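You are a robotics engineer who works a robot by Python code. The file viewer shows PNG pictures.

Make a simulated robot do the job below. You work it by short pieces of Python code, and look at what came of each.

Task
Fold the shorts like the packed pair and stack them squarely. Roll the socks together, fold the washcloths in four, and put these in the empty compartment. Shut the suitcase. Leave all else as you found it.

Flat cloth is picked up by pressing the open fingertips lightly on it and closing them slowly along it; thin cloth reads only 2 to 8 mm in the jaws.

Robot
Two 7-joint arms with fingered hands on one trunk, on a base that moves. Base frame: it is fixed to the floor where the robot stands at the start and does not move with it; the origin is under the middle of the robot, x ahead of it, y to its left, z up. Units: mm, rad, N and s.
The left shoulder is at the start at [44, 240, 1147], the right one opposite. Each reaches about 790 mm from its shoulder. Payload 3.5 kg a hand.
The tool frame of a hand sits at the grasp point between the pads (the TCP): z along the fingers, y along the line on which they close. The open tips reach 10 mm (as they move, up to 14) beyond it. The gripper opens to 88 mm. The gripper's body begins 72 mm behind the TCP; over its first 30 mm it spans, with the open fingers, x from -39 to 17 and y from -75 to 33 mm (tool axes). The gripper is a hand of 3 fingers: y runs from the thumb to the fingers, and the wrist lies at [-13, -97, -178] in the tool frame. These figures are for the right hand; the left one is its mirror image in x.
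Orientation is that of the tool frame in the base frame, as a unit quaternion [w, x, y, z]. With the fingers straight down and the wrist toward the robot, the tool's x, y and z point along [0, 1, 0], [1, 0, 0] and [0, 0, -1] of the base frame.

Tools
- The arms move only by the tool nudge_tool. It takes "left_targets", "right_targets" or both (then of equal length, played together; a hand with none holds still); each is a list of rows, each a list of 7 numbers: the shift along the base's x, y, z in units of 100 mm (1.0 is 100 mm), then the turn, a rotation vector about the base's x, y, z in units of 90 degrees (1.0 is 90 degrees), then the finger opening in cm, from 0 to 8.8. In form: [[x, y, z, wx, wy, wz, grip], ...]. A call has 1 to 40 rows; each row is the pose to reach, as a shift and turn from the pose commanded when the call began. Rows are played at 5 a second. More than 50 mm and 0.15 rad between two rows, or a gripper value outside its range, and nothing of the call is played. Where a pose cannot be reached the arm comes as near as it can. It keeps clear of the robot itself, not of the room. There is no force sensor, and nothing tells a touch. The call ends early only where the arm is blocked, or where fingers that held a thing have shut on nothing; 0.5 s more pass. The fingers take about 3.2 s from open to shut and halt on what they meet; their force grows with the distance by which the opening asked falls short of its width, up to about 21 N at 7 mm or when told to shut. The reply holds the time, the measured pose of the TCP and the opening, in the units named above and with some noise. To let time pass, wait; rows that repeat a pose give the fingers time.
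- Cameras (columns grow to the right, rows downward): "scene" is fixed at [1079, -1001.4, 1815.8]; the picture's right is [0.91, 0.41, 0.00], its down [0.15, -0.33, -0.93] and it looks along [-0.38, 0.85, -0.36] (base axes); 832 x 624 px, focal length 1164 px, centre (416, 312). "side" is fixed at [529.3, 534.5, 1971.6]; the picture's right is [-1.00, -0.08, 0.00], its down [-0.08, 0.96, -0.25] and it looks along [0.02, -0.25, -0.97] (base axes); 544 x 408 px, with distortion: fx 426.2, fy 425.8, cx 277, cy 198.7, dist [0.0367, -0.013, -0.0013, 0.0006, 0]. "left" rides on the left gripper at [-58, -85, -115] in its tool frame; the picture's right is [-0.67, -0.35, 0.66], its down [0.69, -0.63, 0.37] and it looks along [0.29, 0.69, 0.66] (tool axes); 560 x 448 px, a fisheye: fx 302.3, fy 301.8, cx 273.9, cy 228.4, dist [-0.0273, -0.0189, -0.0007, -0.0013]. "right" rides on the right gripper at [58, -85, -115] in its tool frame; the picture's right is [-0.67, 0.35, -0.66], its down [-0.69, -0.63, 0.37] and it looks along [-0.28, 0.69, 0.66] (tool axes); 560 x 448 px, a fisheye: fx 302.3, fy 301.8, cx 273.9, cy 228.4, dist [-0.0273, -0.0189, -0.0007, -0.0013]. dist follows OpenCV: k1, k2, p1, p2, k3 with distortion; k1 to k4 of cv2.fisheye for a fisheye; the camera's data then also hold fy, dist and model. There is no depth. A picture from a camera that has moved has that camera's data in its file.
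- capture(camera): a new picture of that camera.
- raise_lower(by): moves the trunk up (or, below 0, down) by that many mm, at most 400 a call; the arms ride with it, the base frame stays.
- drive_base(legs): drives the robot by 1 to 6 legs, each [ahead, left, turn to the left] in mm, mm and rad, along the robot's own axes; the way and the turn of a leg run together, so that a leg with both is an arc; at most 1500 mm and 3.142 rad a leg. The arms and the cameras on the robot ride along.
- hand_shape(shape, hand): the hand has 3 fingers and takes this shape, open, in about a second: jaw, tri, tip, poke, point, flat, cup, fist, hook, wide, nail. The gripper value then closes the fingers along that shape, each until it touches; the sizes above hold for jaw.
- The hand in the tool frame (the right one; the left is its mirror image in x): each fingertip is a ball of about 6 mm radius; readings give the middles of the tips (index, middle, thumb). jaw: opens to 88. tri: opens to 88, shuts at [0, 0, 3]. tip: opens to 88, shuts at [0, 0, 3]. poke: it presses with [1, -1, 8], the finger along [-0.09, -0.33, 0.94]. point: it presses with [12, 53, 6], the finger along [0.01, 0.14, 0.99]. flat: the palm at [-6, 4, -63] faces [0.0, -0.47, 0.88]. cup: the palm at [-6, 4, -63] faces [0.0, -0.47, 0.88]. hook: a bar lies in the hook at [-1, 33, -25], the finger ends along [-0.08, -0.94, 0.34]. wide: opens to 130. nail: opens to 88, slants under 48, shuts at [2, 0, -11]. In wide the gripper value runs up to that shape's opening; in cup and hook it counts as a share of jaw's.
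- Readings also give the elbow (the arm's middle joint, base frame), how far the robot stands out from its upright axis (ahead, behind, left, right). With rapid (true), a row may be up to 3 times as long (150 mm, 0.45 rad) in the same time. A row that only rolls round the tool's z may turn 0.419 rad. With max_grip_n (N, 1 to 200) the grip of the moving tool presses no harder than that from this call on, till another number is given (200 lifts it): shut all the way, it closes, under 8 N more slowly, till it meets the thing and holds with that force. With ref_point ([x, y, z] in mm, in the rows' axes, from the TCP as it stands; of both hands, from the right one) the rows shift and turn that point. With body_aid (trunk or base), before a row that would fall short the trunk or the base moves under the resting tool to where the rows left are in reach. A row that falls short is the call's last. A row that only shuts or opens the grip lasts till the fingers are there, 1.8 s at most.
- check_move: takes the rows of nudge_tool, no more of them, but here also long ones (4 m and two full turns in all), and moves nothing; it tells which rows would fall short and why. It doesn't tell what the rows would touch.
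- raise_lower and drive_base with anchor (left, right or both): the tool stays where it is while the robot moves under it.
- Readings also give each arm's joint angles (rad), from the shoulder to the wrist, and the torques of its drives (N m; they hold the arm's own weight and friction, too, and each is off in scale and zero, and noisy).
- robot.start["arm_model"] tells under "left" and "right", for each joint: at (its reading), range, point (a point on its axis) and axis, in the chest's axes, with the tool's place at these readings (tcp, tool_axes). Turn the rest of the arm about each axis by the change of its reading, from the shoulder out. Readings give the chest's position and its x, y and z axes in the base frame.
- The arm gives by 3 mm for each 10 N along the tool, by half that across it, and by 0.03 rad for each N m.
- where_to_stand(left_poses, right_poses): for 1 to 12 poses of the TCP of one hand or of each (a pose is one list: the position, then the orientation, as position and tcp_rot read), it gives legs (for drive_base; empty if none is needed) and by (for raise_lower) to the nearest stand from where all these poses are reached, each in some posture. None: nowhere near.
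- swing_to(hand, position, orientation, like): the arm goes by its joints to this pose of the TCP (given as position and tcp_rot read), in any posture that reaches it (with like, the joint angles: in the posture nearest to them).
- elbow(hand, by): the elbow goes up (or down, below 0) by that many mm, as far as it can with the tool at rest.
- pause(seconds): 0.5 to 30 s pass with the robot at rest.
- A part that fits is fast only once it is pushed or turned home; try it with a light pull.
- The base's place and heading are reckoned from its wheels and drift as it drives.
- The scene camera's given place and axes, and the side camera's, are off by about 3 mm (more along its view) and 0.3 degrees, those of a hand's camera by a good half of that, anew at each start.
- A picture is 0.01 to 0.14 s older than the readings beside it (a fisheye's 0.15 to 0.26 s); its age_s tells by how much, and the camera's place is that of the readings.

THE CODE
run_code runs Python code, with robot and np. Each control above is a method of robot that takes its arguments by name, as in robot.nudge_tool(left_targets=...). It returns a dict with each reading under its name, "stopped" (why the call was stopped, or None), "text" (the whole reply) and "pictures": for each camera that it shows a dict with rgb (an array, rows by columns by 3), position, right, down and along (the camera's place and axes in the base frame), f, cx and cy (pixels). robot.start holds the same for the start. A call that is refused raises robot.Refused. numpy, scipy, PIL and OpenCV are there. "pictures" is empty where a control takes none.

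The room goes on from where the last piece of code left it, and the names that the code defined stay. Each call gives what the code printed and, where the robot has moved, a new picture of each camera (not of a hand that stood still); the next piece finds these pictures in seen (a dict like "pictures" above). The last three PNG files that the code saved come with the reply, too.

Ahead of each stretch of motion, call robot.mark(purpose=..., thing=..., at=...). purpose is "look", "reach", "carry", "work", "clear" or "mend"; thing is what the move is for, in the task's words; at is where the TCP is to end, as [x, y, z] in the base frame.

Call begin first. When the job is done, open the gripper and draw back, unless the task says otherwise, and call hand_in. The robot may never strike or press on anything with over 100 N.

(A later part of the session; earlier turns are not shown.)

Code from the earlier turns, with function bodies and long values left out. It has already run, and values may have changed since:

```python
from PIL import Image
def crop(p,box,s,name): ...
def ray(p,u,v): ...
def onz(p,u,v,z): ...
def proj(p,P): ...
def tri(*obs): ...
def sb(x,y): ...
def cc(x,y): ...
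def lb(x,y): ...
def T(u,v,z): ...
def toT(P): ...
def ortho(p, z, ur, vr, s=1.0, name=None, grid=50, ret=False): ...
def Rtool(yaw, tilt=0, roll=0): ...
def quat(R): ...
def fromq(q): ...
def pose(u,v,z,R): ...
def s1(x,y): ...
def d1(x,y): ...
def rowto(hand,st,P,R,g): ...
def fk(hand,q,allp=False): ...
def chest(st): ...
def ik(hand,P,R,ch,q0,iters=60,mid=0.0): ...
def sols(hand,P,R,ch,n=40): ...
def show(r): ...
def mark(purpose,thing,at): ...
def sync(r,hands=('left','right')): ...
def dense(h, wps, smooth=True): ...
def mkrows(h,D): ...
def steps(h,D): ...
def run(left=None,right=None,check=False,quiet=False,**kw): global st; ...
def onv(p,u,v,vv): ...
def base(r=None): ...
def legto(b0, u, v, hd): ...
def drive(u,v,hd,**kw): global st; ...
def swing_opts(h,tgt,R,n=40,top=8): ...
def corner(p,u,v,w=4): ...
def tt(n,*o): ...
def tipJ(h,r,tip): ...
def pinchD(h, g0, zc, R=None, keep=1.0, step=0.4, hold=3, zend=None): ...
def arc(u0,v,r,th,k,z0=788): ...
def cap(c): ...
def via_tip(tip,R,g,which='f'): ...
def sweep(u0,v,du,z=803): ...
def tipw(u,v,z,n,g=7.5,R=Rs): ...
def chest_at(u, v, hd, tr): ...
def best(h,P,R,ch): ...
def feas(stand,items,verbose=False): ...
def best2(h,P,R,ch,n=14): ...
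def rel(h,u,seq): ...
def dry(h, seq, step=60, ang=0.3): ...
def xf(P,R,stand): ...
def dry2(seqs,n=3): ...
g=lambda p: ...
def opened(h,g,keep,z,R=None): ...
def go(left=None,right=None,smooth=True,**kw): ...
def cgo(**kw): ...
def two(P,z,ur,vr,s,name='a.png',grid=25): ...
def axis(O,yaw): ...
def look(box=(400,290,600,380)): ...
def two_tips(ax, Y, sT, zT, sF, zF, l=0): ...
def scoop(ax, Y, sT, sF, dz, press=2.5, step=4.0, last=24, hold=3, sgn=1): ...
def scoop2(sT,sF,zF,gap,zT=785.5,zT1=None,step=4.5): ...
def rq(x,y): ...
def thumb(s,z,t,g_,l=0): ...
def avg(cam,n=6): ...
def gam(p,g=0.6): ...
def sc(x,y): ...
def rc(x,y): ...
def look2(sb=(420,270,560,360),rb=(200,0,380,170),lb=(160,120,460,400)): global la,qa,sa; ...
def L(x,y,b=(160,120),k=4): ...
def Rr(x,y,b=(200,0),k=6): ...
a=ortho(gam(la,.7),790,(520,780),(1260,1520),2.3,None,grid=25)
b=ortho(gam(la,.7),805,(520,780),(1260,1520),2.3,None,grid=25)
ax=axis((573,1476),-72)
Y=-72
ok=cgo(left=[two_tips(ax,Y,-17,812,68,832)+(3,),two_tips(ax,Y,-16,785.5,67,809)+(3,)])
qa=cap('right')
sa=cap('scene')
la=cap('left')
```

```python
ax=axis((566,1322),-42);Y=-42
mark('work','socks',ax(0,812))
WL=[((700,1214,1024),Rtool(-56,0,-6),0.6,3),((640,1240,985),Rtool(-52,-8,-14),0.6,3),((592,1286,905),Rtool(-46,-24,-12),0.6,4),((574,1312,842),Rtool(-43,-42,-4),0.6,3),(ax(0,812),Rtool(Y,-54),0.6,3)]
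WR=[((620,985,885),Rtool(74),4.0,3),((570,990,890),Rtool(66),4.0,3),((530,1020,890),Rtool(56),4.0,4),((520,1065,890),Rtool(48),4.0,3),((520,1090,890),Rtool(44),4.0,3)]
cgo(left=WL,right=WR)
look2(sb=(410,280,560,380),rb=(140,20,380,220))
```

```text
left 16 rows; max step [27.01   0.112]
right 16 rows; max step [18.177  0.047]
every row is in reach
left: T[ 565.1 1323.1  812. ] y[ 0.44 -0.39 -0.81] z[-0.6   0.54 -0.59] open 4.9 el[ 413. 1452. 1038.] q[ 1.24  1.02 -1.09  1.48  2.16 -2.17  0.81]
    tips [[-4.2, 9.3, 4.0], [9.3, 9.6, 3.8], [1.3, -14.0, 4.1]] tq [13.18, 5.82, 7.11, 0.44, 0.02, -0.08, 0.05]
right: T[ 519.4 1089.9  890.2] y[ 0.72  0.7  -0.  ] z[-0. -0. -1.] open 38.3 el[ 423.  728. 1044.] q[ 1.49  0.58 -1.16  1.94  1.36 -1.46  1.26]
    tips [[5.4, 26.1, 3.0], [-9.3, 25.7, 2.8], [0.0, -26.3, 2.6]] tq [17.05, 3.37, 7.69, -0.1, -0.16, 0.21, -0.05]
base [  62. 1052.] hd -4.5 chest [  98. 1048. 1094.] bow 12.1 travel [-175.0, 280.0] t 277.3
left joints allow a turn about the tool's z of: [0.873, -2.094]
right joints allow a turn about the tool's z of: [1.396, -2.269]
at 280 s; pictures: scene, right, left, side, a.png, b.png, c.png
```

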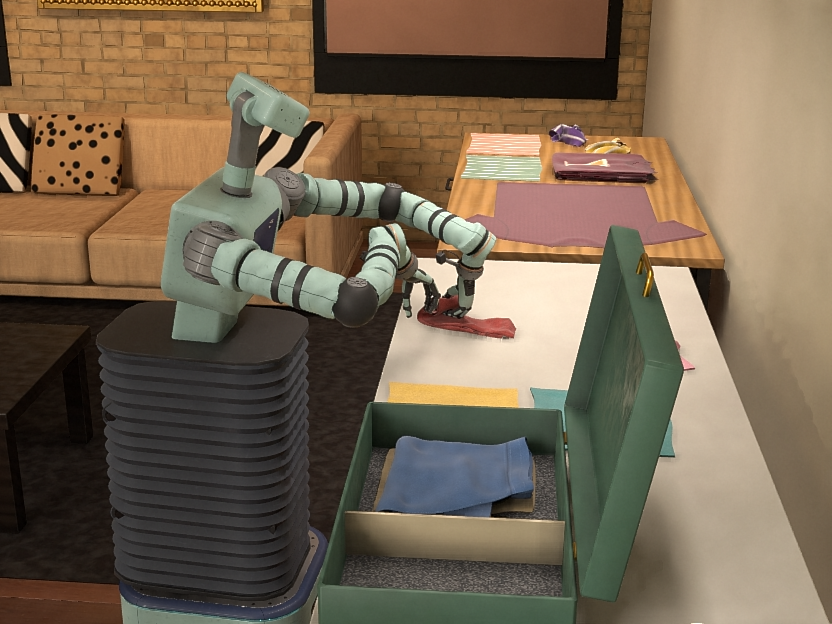

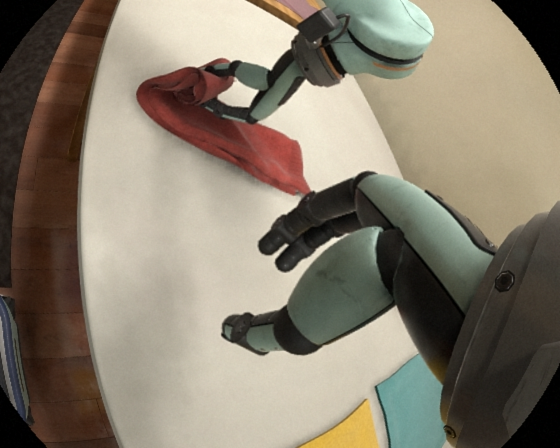

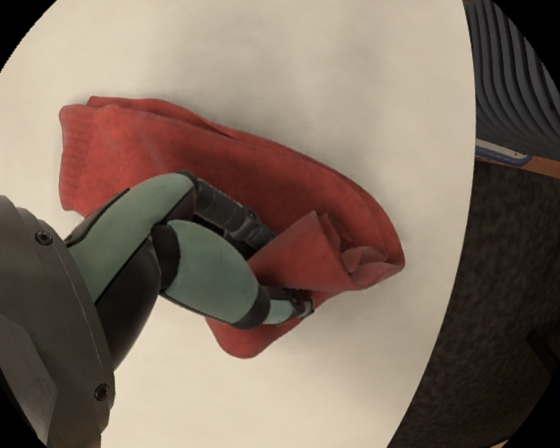

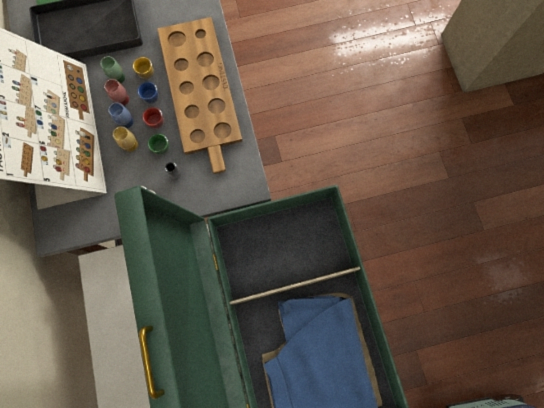

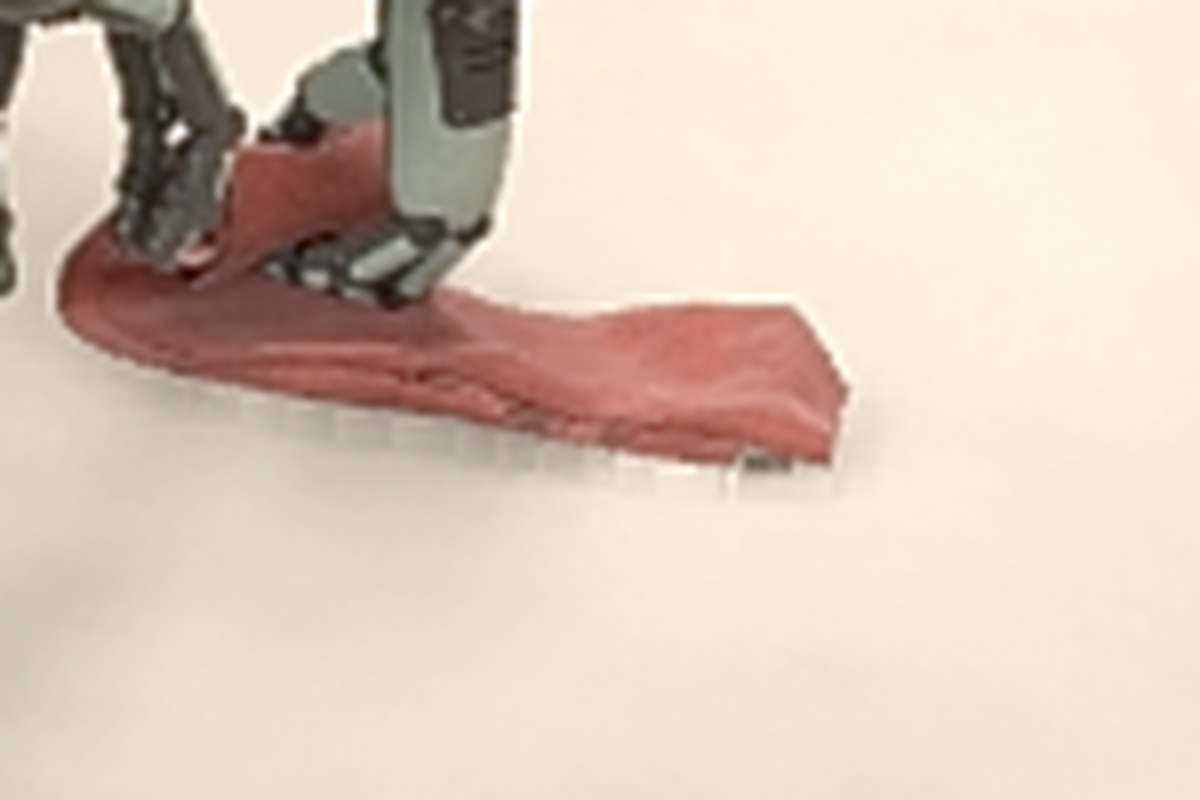

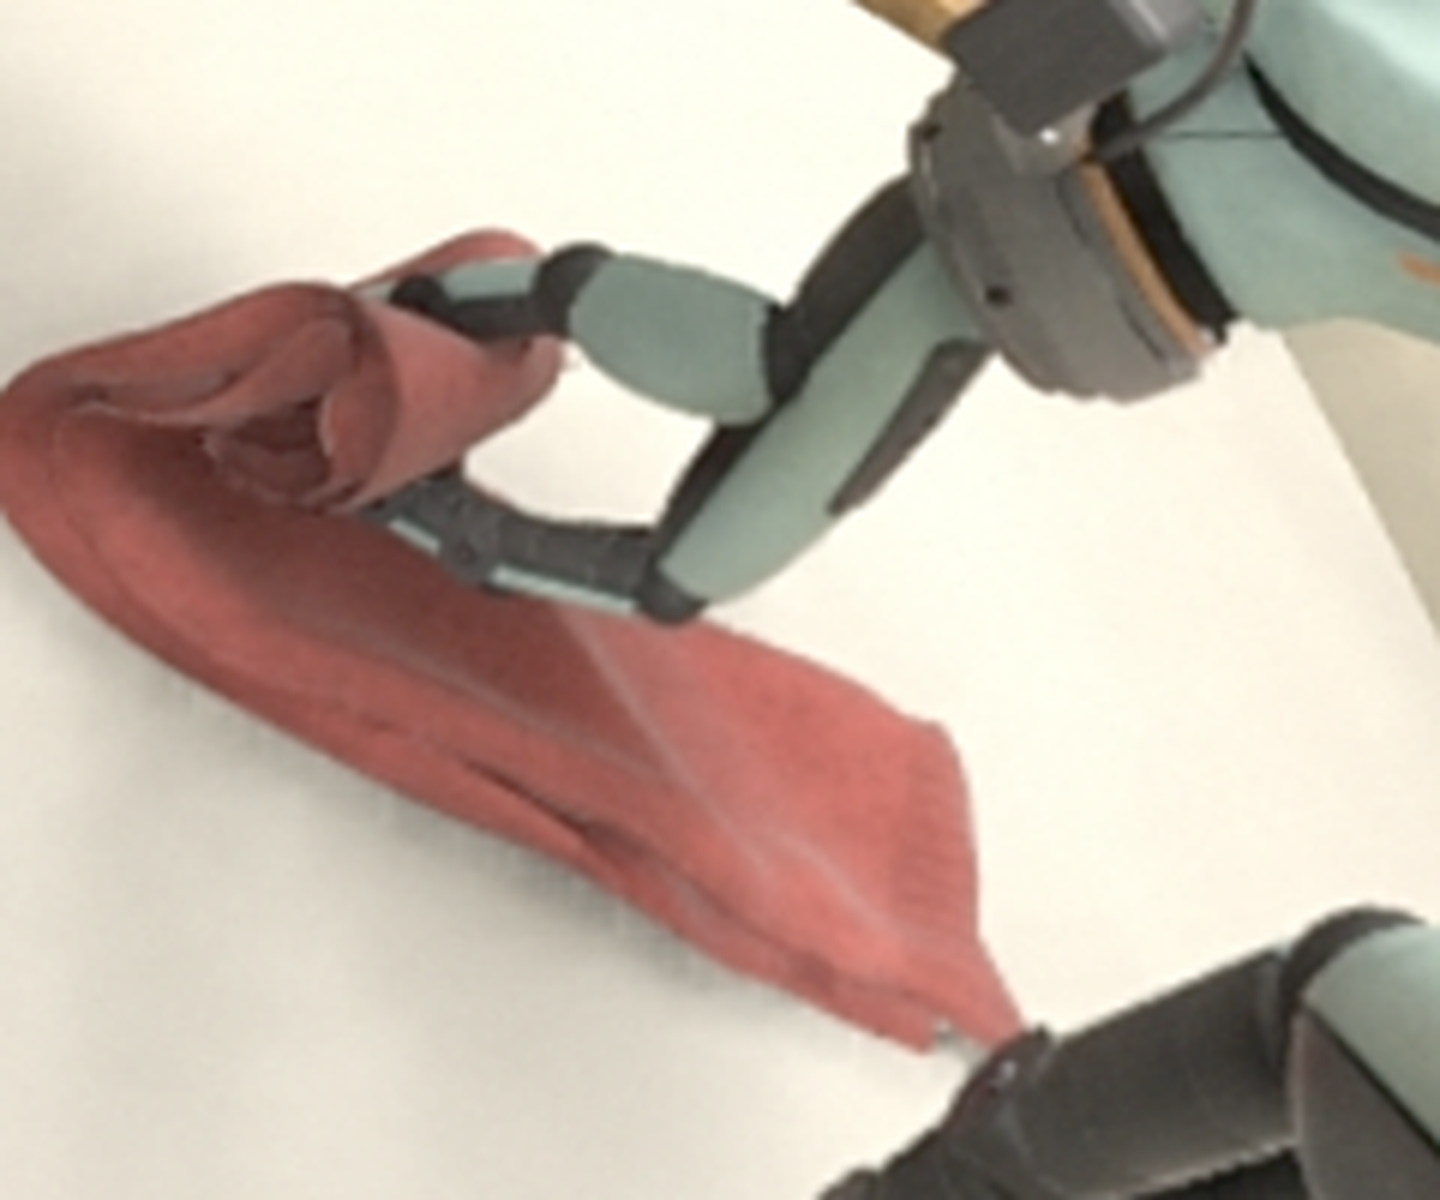

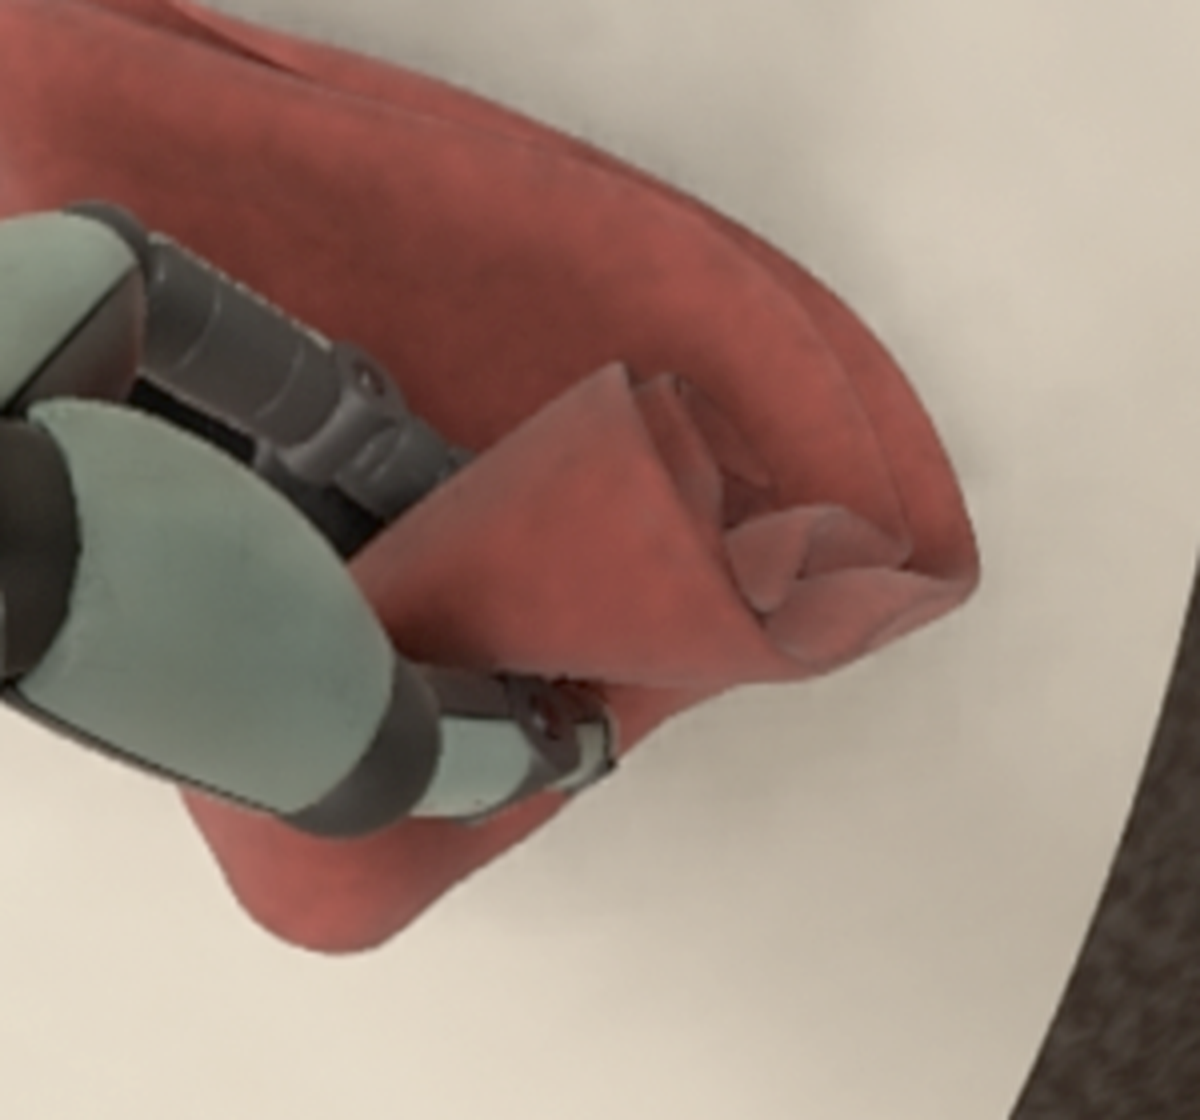

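```python
a=ortho(gam(la,.7),785,(490,780),(1140,1400),2.3,None,grid=25);b=ortho(gam(la,.7),815,(490,780),(1140,1400),2.3,None,grid=25)
Image.fromarray(np.hstack([a,b])).save('a.png')
```

```text
at 280 s; pictures: a.png
```

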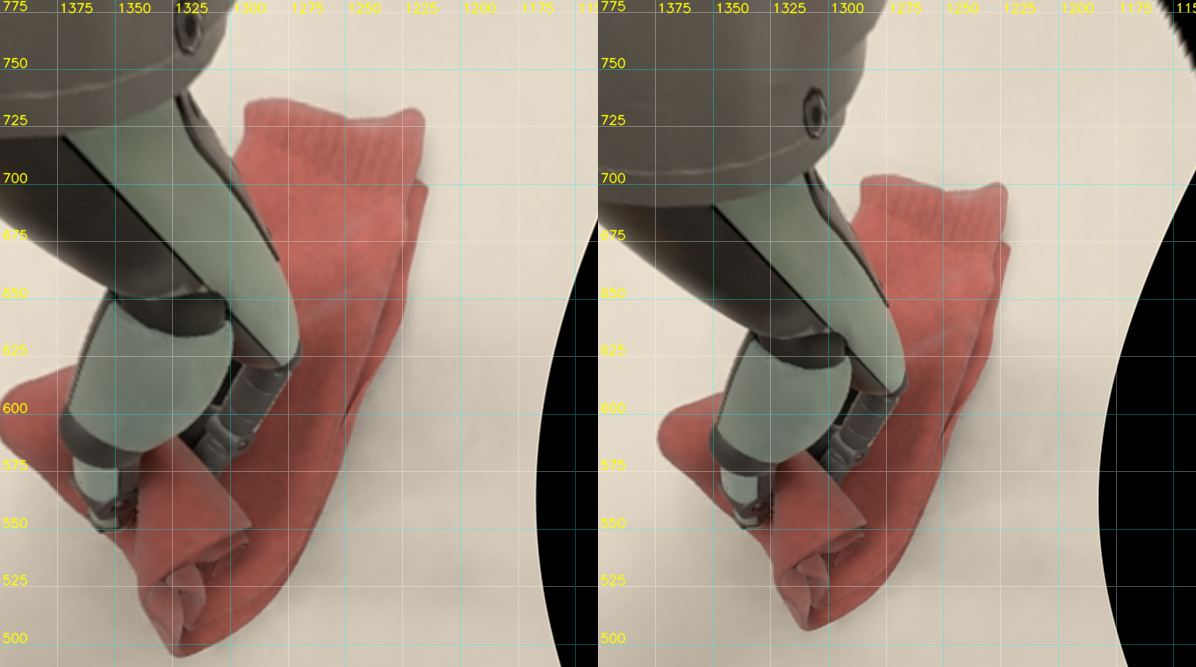

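```python
ax=axis((573,1311),-21);Y=-21
mark('work','socks',ax(25,805))
cgo(left=[(ax(0,809),Rtool(Y,-56),0.6,4),two_tips(ax,Y,3,815,23,797)+(3,),two_tips(ax,Y,7,806,36,797)+(2,),two_tips(ax,Y,7,805,56,797)+(3,),two_tips(ax,Y,5,848,68,842)+(3,),two_tips(ax,Y,-30,856,52,862)+(3,)])
look2(sb=(410,280,560,380),rb=(120,30,330,210))
a=ortho(gam(la,.7),790,(490,780),(1170,1410),2.4,None,grid=25);b=ortho(gam(la,.7),810,(490,780),(1170,1410),2.4,None,grid=25)
Image.fromarray(np.hstack([a,b])).save('c.png')
```

```text
left 19 rows; max step [19.709  0.144]
every row is in reach
left: T[ 582.3 1308.   862. ] y[ 0.93 -0.35  0.07] z[ 0.07 -0.03 -1.  ] open 71.3 el[ 278. 1561. 1062.] q[ 0.63  1.47 -0.54  2.15  1.27 -1.04  0.97]
    tips [[-4.2, 40.3, 4.6], [10.0, 40.3, 4.5], [0.6, -41.6, 3.8]] tq [7.71, 7.74, 7.35, 0.32, -0.26, 0.17, 0.03]
right: T[ 519.6 1089.8  890. ] y[ 0.72  0.7  -0.  ] z[-0. -0. -1.] open 38.3 el[ 423.  728. 1044.] q[ 1.48  0.58 -1.16  1.94  1.36 -1.46  1.26]
    tips [[5.4, 26.1, 3.0], [-9.3, 25.7, 2.8], [0.0, -26.3, 2.6]] tq [17.67, 2.78, 7.57, -0.08, -0.15, 0.1, 0.0]
base [  62. 1052.] hd -4.5 chest [  97. 1049. 1095.] bow 12.0 travel [-175.0, 280.0] t 285.1
left joints allow a turn about the tool's z of: [4.887, -1.222]
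at 285 s; pictures: scene, left, side, a.png, b.png, c.png
```

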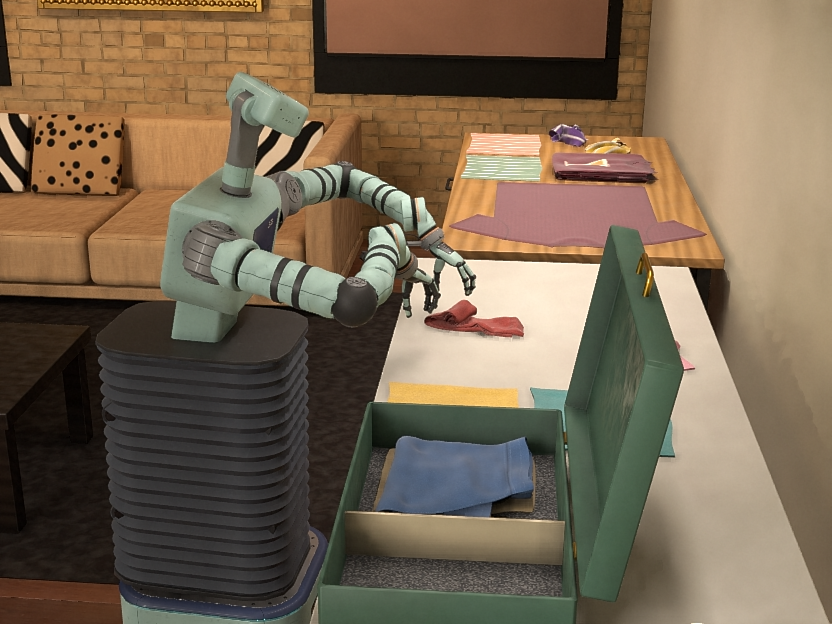

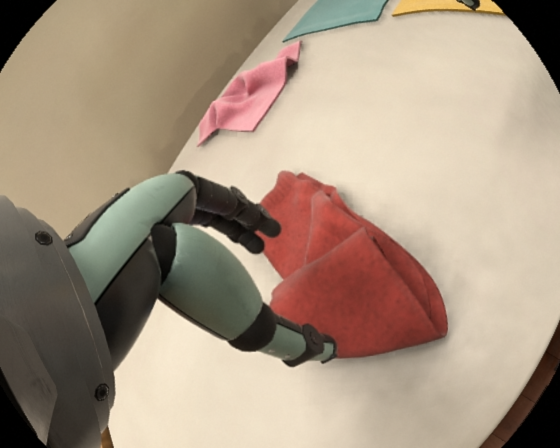

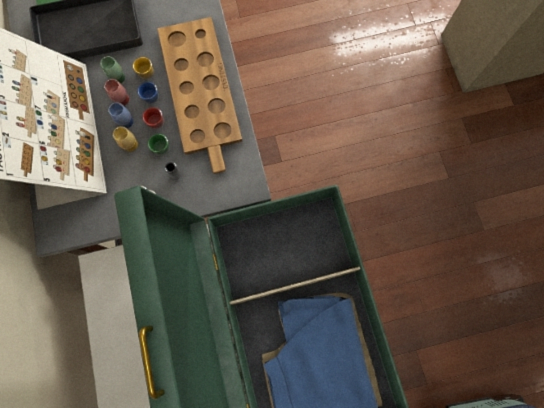

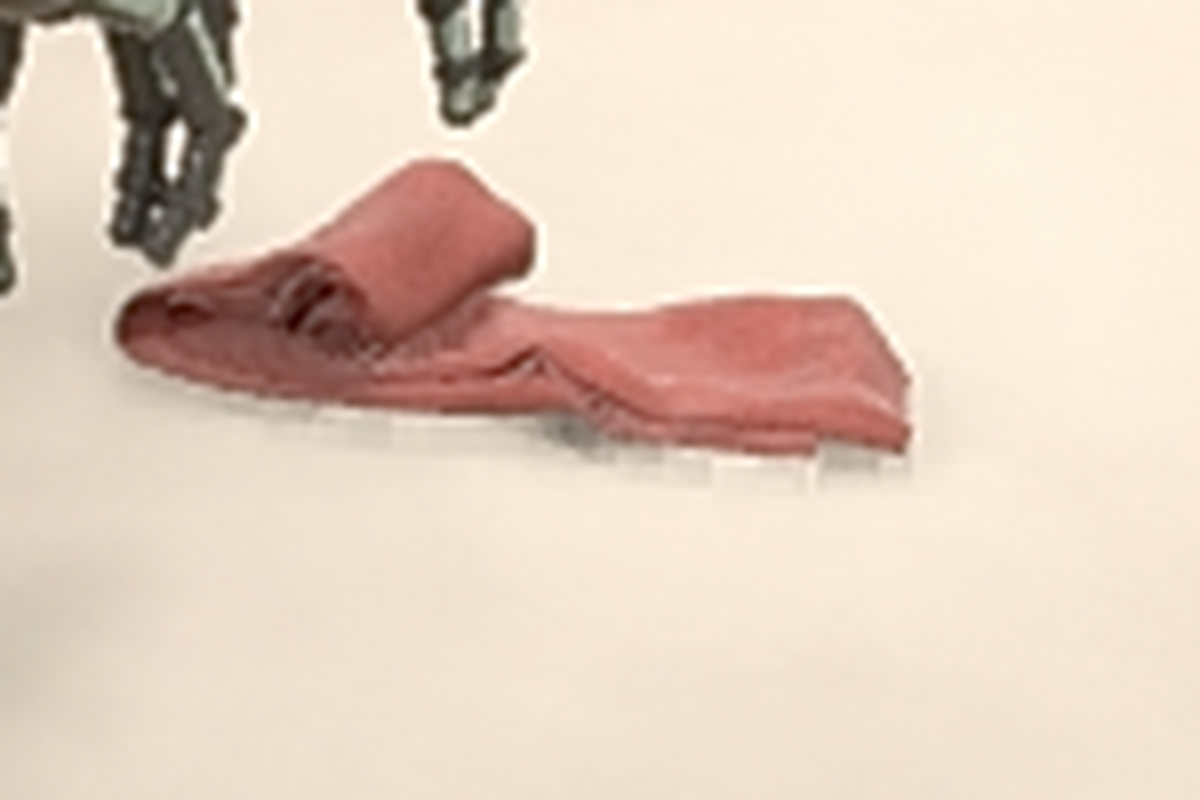

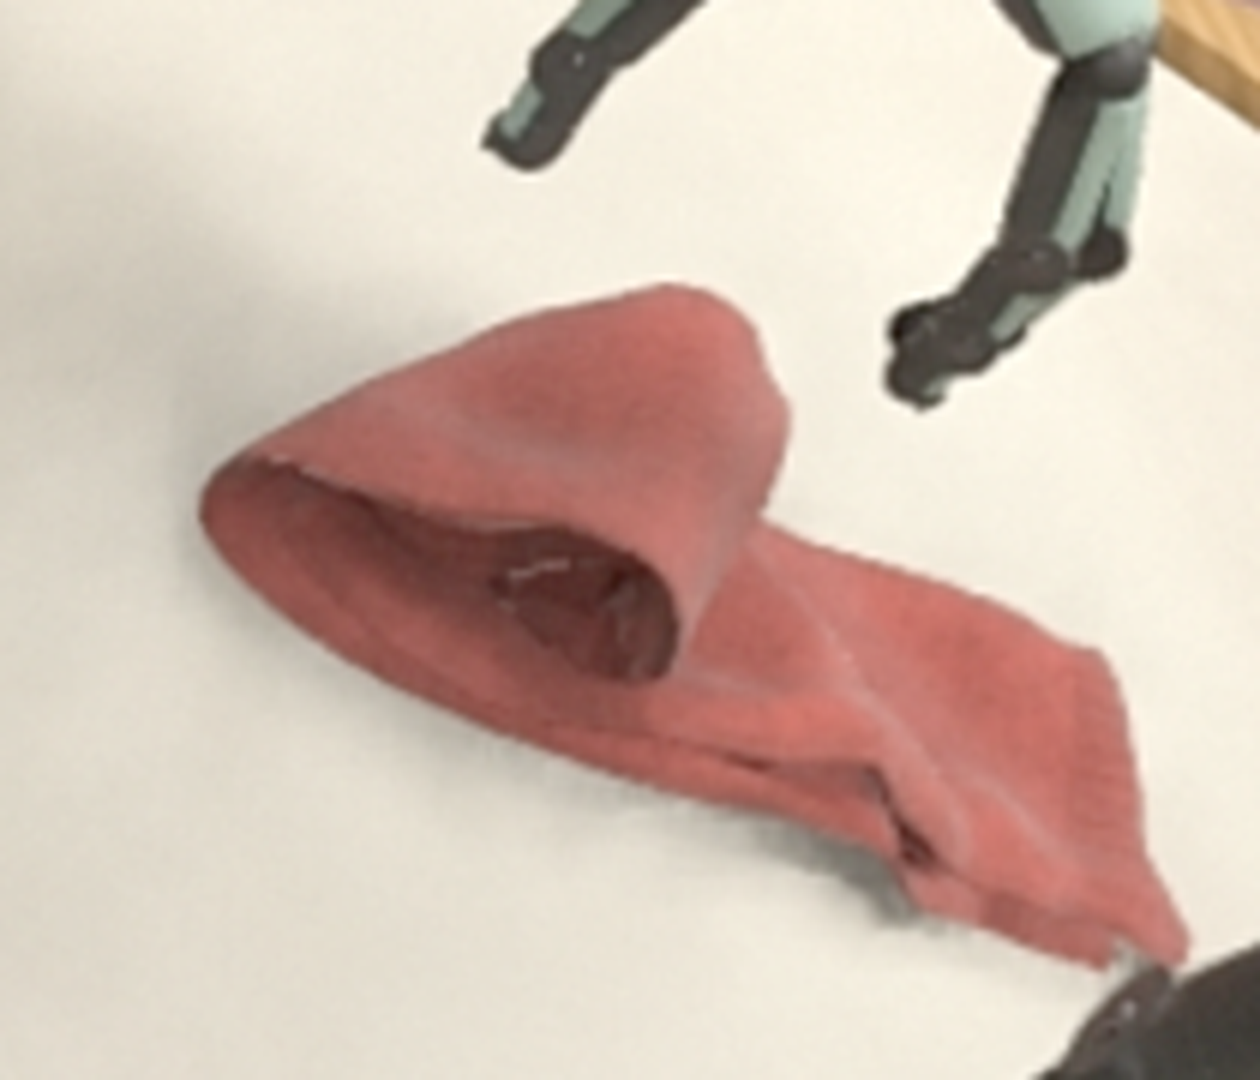

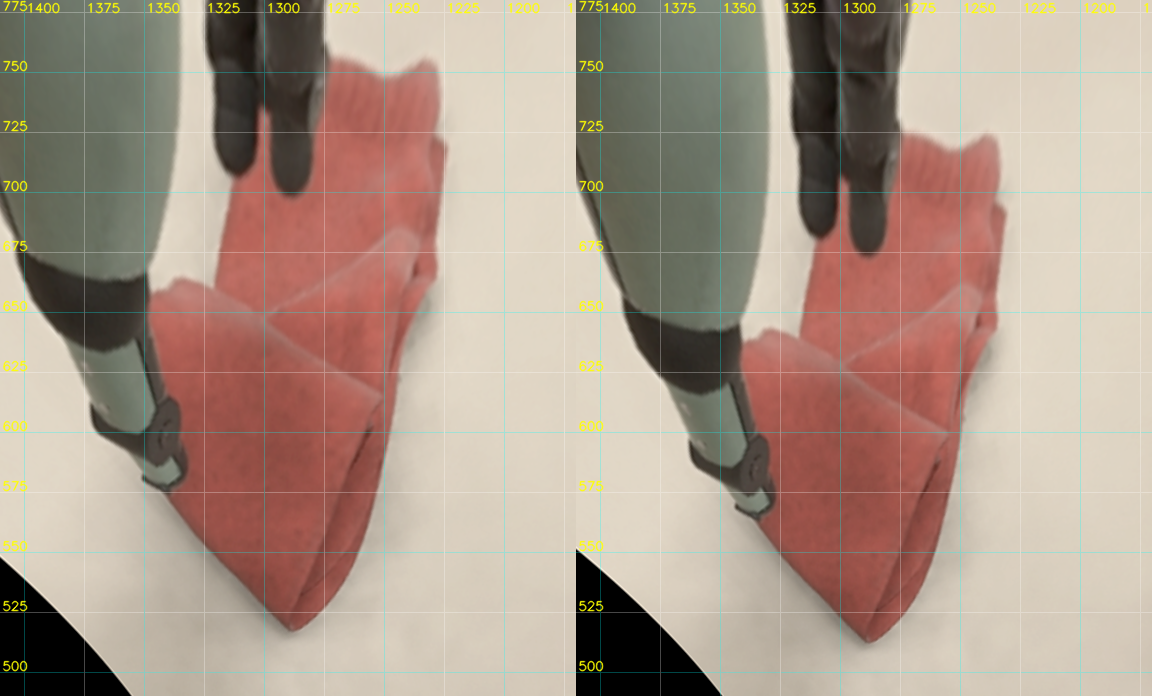

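```python
ax=axis((555,1322),-26);Y=-26
mark('work','socks',ax(47,799))
ok=cgo(left=[two_tips(ax,Y,-15,815,78,838)+(3,),two_tips(ax,Y,-14,785.5,79,810)+(3,)])
if ok:
    D=[two_tips(ax,Y,-14+50*f,785.5+4*f**3,79-19*f,810-3*f) for f in np.linspace(0,1,14)[1:]]
    D+=[(D[-1][0],D[-1][1],1.1)]
    run(D)
look2(sb=(410,280,560,380),rb=(120,30,330,210))
```

```text
left 6 rows; max step [13.441  0.064]
every row is in reach
left: T[ 583.5 1308.4  800.8] y[ 0.87 -0.42  0.25] z[ 0.23 -0.11 -0.97] open 80.3 el[ 247. 1562. 1011.] q[ 0.37  1.35 -0.49  2.08  0.87 -0.68  0.83]
    tips [[-5.7, 46.7, 3.2], [8.7, 48.5, 3.7], [0.4, -47.2, 1.4]] tq [6.18, 8.38, 7.13, 2.48, -0.24, 0.13, 0.17]
right: T[ 519.5 1090.   890.1] y[ 0.72  0.7  -0.  ] z[-0. -0. -1.] open 38.3 el[ 423.  728. 1044.] q[ 1.48  0.58 -1.16  1.94  1.36 -1.46  1.26]
    tips [[5.4, 26.1, 3.0], [-9.3, 25.7, 2.8], [0.0, -26.3, 2.6]] tq [17.81, 2.91, 7.64, 0.05, -0.17, 0.11, -0.02]
base [  62. 1052.] hd -4.5 chest [  97. 1049. 1095.] bow 12.0 travel [-175.0, 280.0] t 287.3
left joints allow a turn about the tool's z of: [0.175, -2.443]
left: T[ 596.2 1302.4  801.1] y[ 0.73 -0.35  0.59] z[ 0.53 -0.26 -0.81] open 13.3 el[ 190. 1538.  928.] q[ 0.1   1.05 -0.25  2.02  0.4  -0.32  0.73]
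    tips [[-5.7, 12.2, 2.7], [9.2, 13.1, 3.1], [0.3, -8.5, 0.9]] tq [4.77, 7.13, 5.79, 4.27, -0.06, 0.2, 0.18]
right: T[ 519.4 1090.   890.1] y[ 0.72  0.7  -0.  ] z[-0. -0. -1.] open 38.3 el[ 423.  728. 1044.] q[ 1.48  0.58 -1.16  1.94  1.36 -1.46  1.26]
    tips [[5.4, 26.1, 3.0], [-9.3, 25.7, 2.8], [0.0, -26.3, 2.6]] tq [17.83, 2.87, 7.54, 0.01, -0.17, 0.15, -0.01]
base [  62. 1053.] hd -4.5 chest [  97. 1049. 1095.] bow 12.0 travel [-175.0, 280.0] t 291.1
left joints allow a turn about the tool's z of: [4.363, -1.571]
at 291 s; pictures: scene, left, side, a.png, b.png, c.png
```

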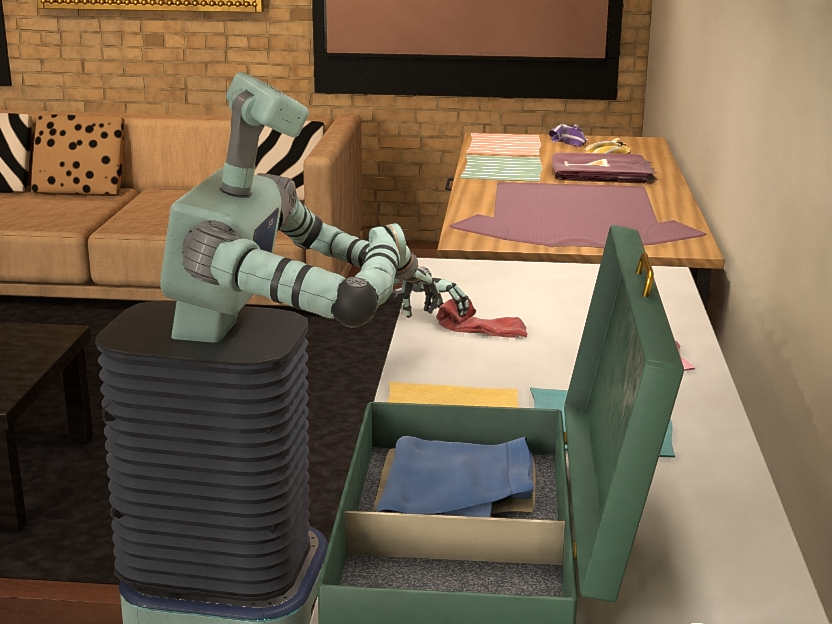

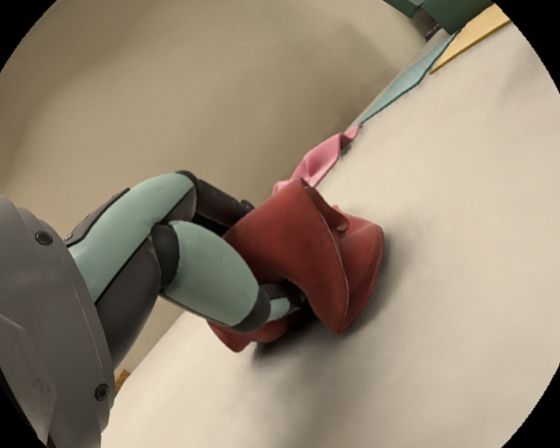

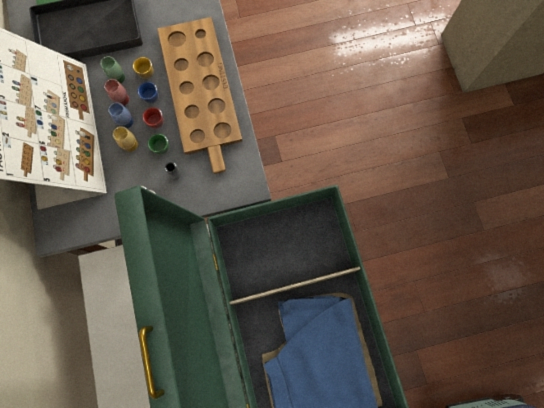

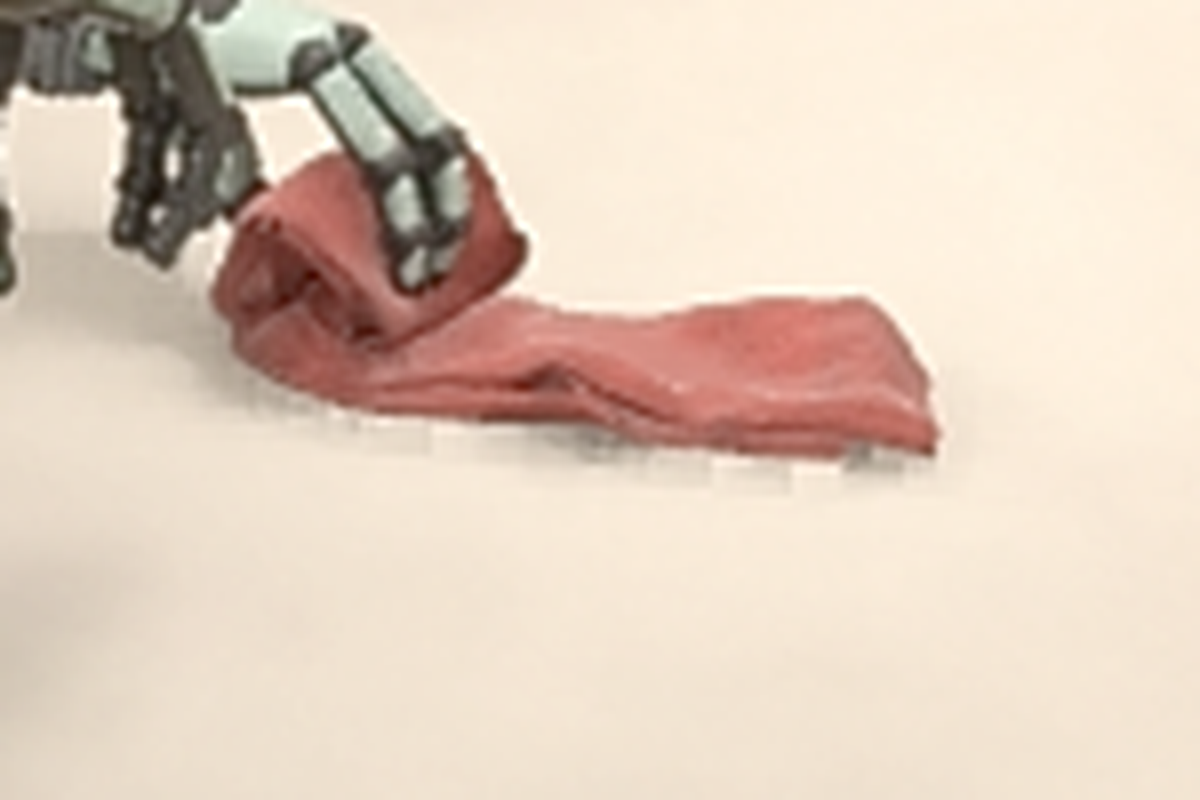

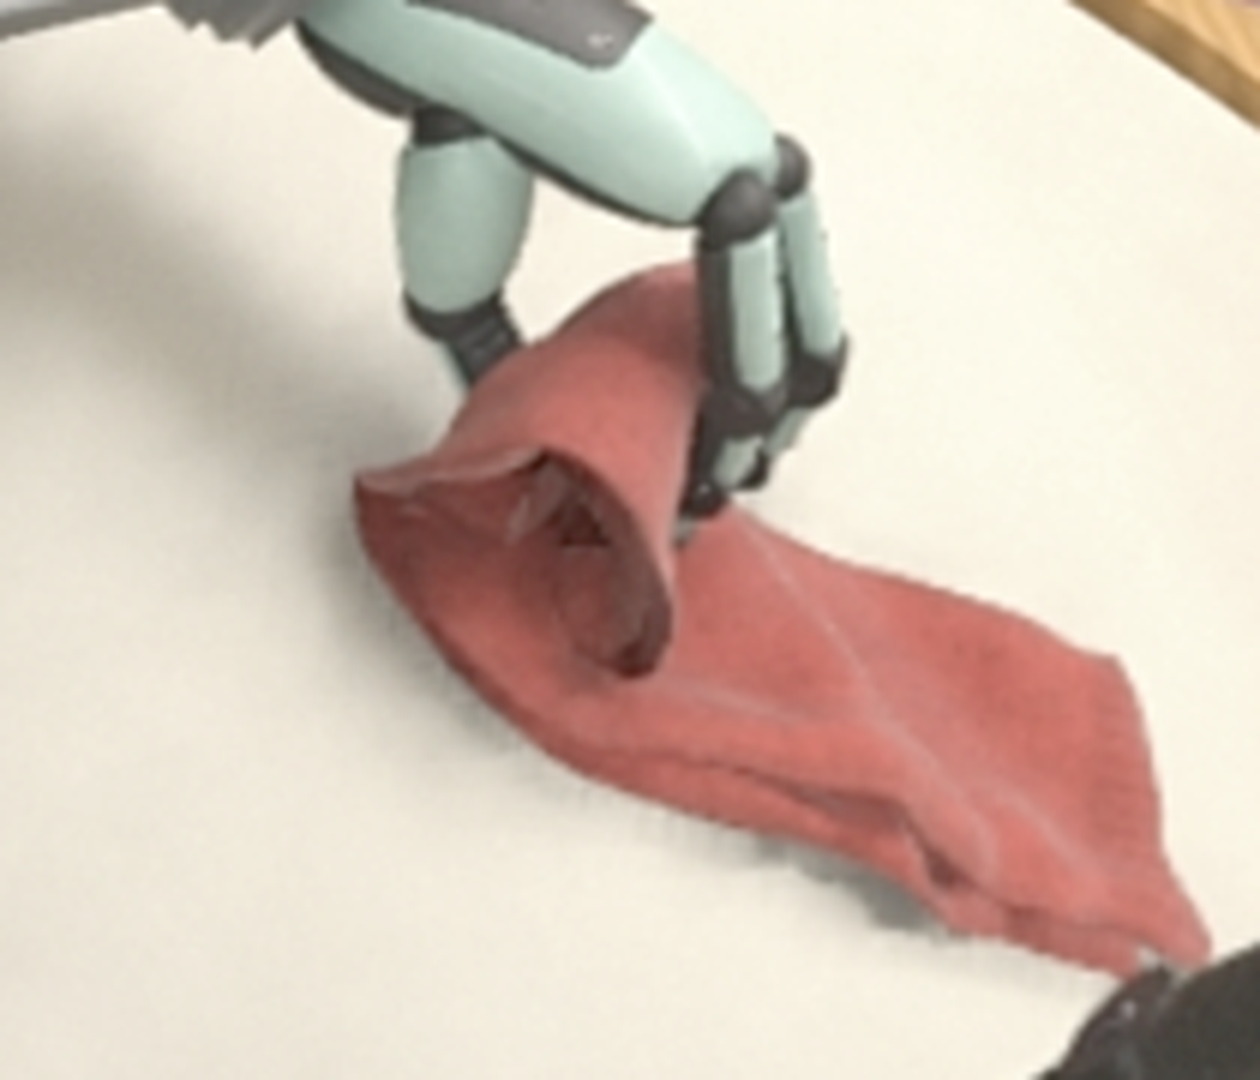

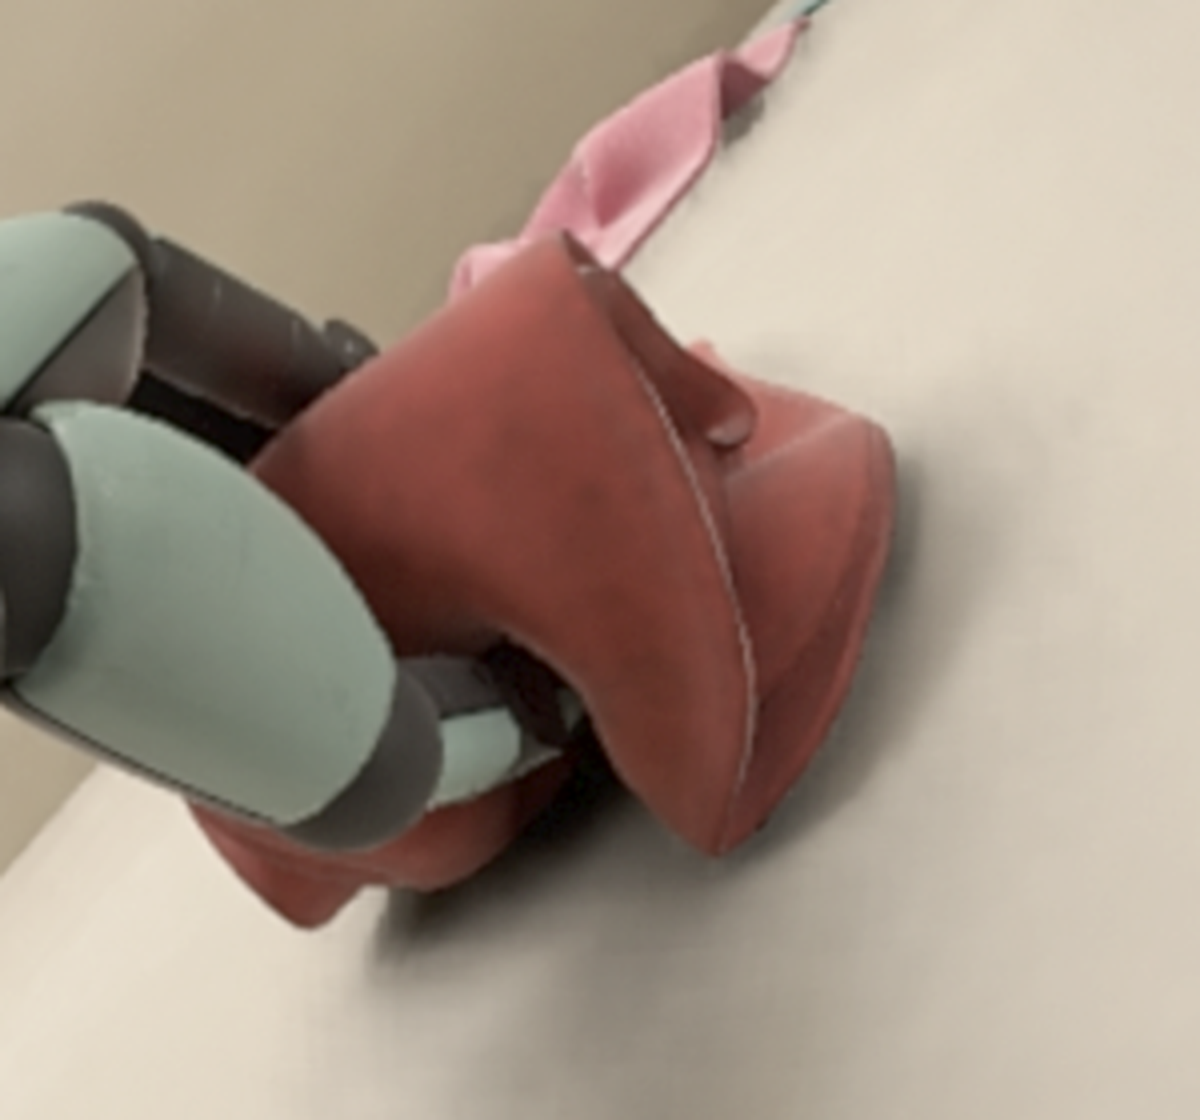

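```python
ax=axis((618,1296),-15);Y=-15
mark('work','socks',ax(0,813))
cgo(left=[((598,1301,828),Rtool(-24,12),0.9,4),((606,1299,836),Rtool(-19,-25),0.9,5),(ax(0,813),Rtool(Y,-56),0.9,5)])
look2(sb=(410,280,560,380),rb=(140,30,350,210))
a=ortho(gam(la,.7),788,(520,790),(1170,1410),2.4,None,grid=25);b=ortho(gam(la,.7),815,(520,790),(1170,1410),2.4,None,grid=25)
Image.fromarray(np.hstack([a,b])).save('c.png')
```

```text
left 14 rows; max step [9.242 0.13 ]
every row is in reach
left: T[ 617.9 1295.4  813.5] y[ 0.54 -0.14 -0.83] z[-0.8   0.21 -0.56] open 8.6 el[ 446. 1393. 1041.] q[ 1.37  0.83 -1.14  0.98  2.28 -2.18  1.01]
    tips [[-4.3, 11.5, 3.1], [7.8, 11.5, 3.3], [0.0, -11.5, 2.7]] tq [15.71, 5.56, 5.98, 0.7, -0.01, -0.02, 0.11]
right: T[ 519.6 1089.6  890.1] y[ 0.72  0.7  -0.  ] z[-0. -0. -1.] open 38.3 el[ 423.  728. 1044.] q[ 1.49  0.58 -1.16  1.95  1.35 -1.46  1.26]
    tips [[5.4, 26.1, 3.0], [-9.3, 25.7, 2.8], [0.0, -26.3, 2.6]] tq [17.47, 3.4, 7.63, 0.18, -0.15, 0.18, 0.0]
base [  62. 1052.] hd -4.5 chest [  98. 1048. 1095.] bow 12.1 travel [-175.0, 280.0] t 294.6
left joints allow a turn about the tool's z of: [0.698, -1.396]
at 295 s; pictures: scene, left, side, a.png, b.png, c.png
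```

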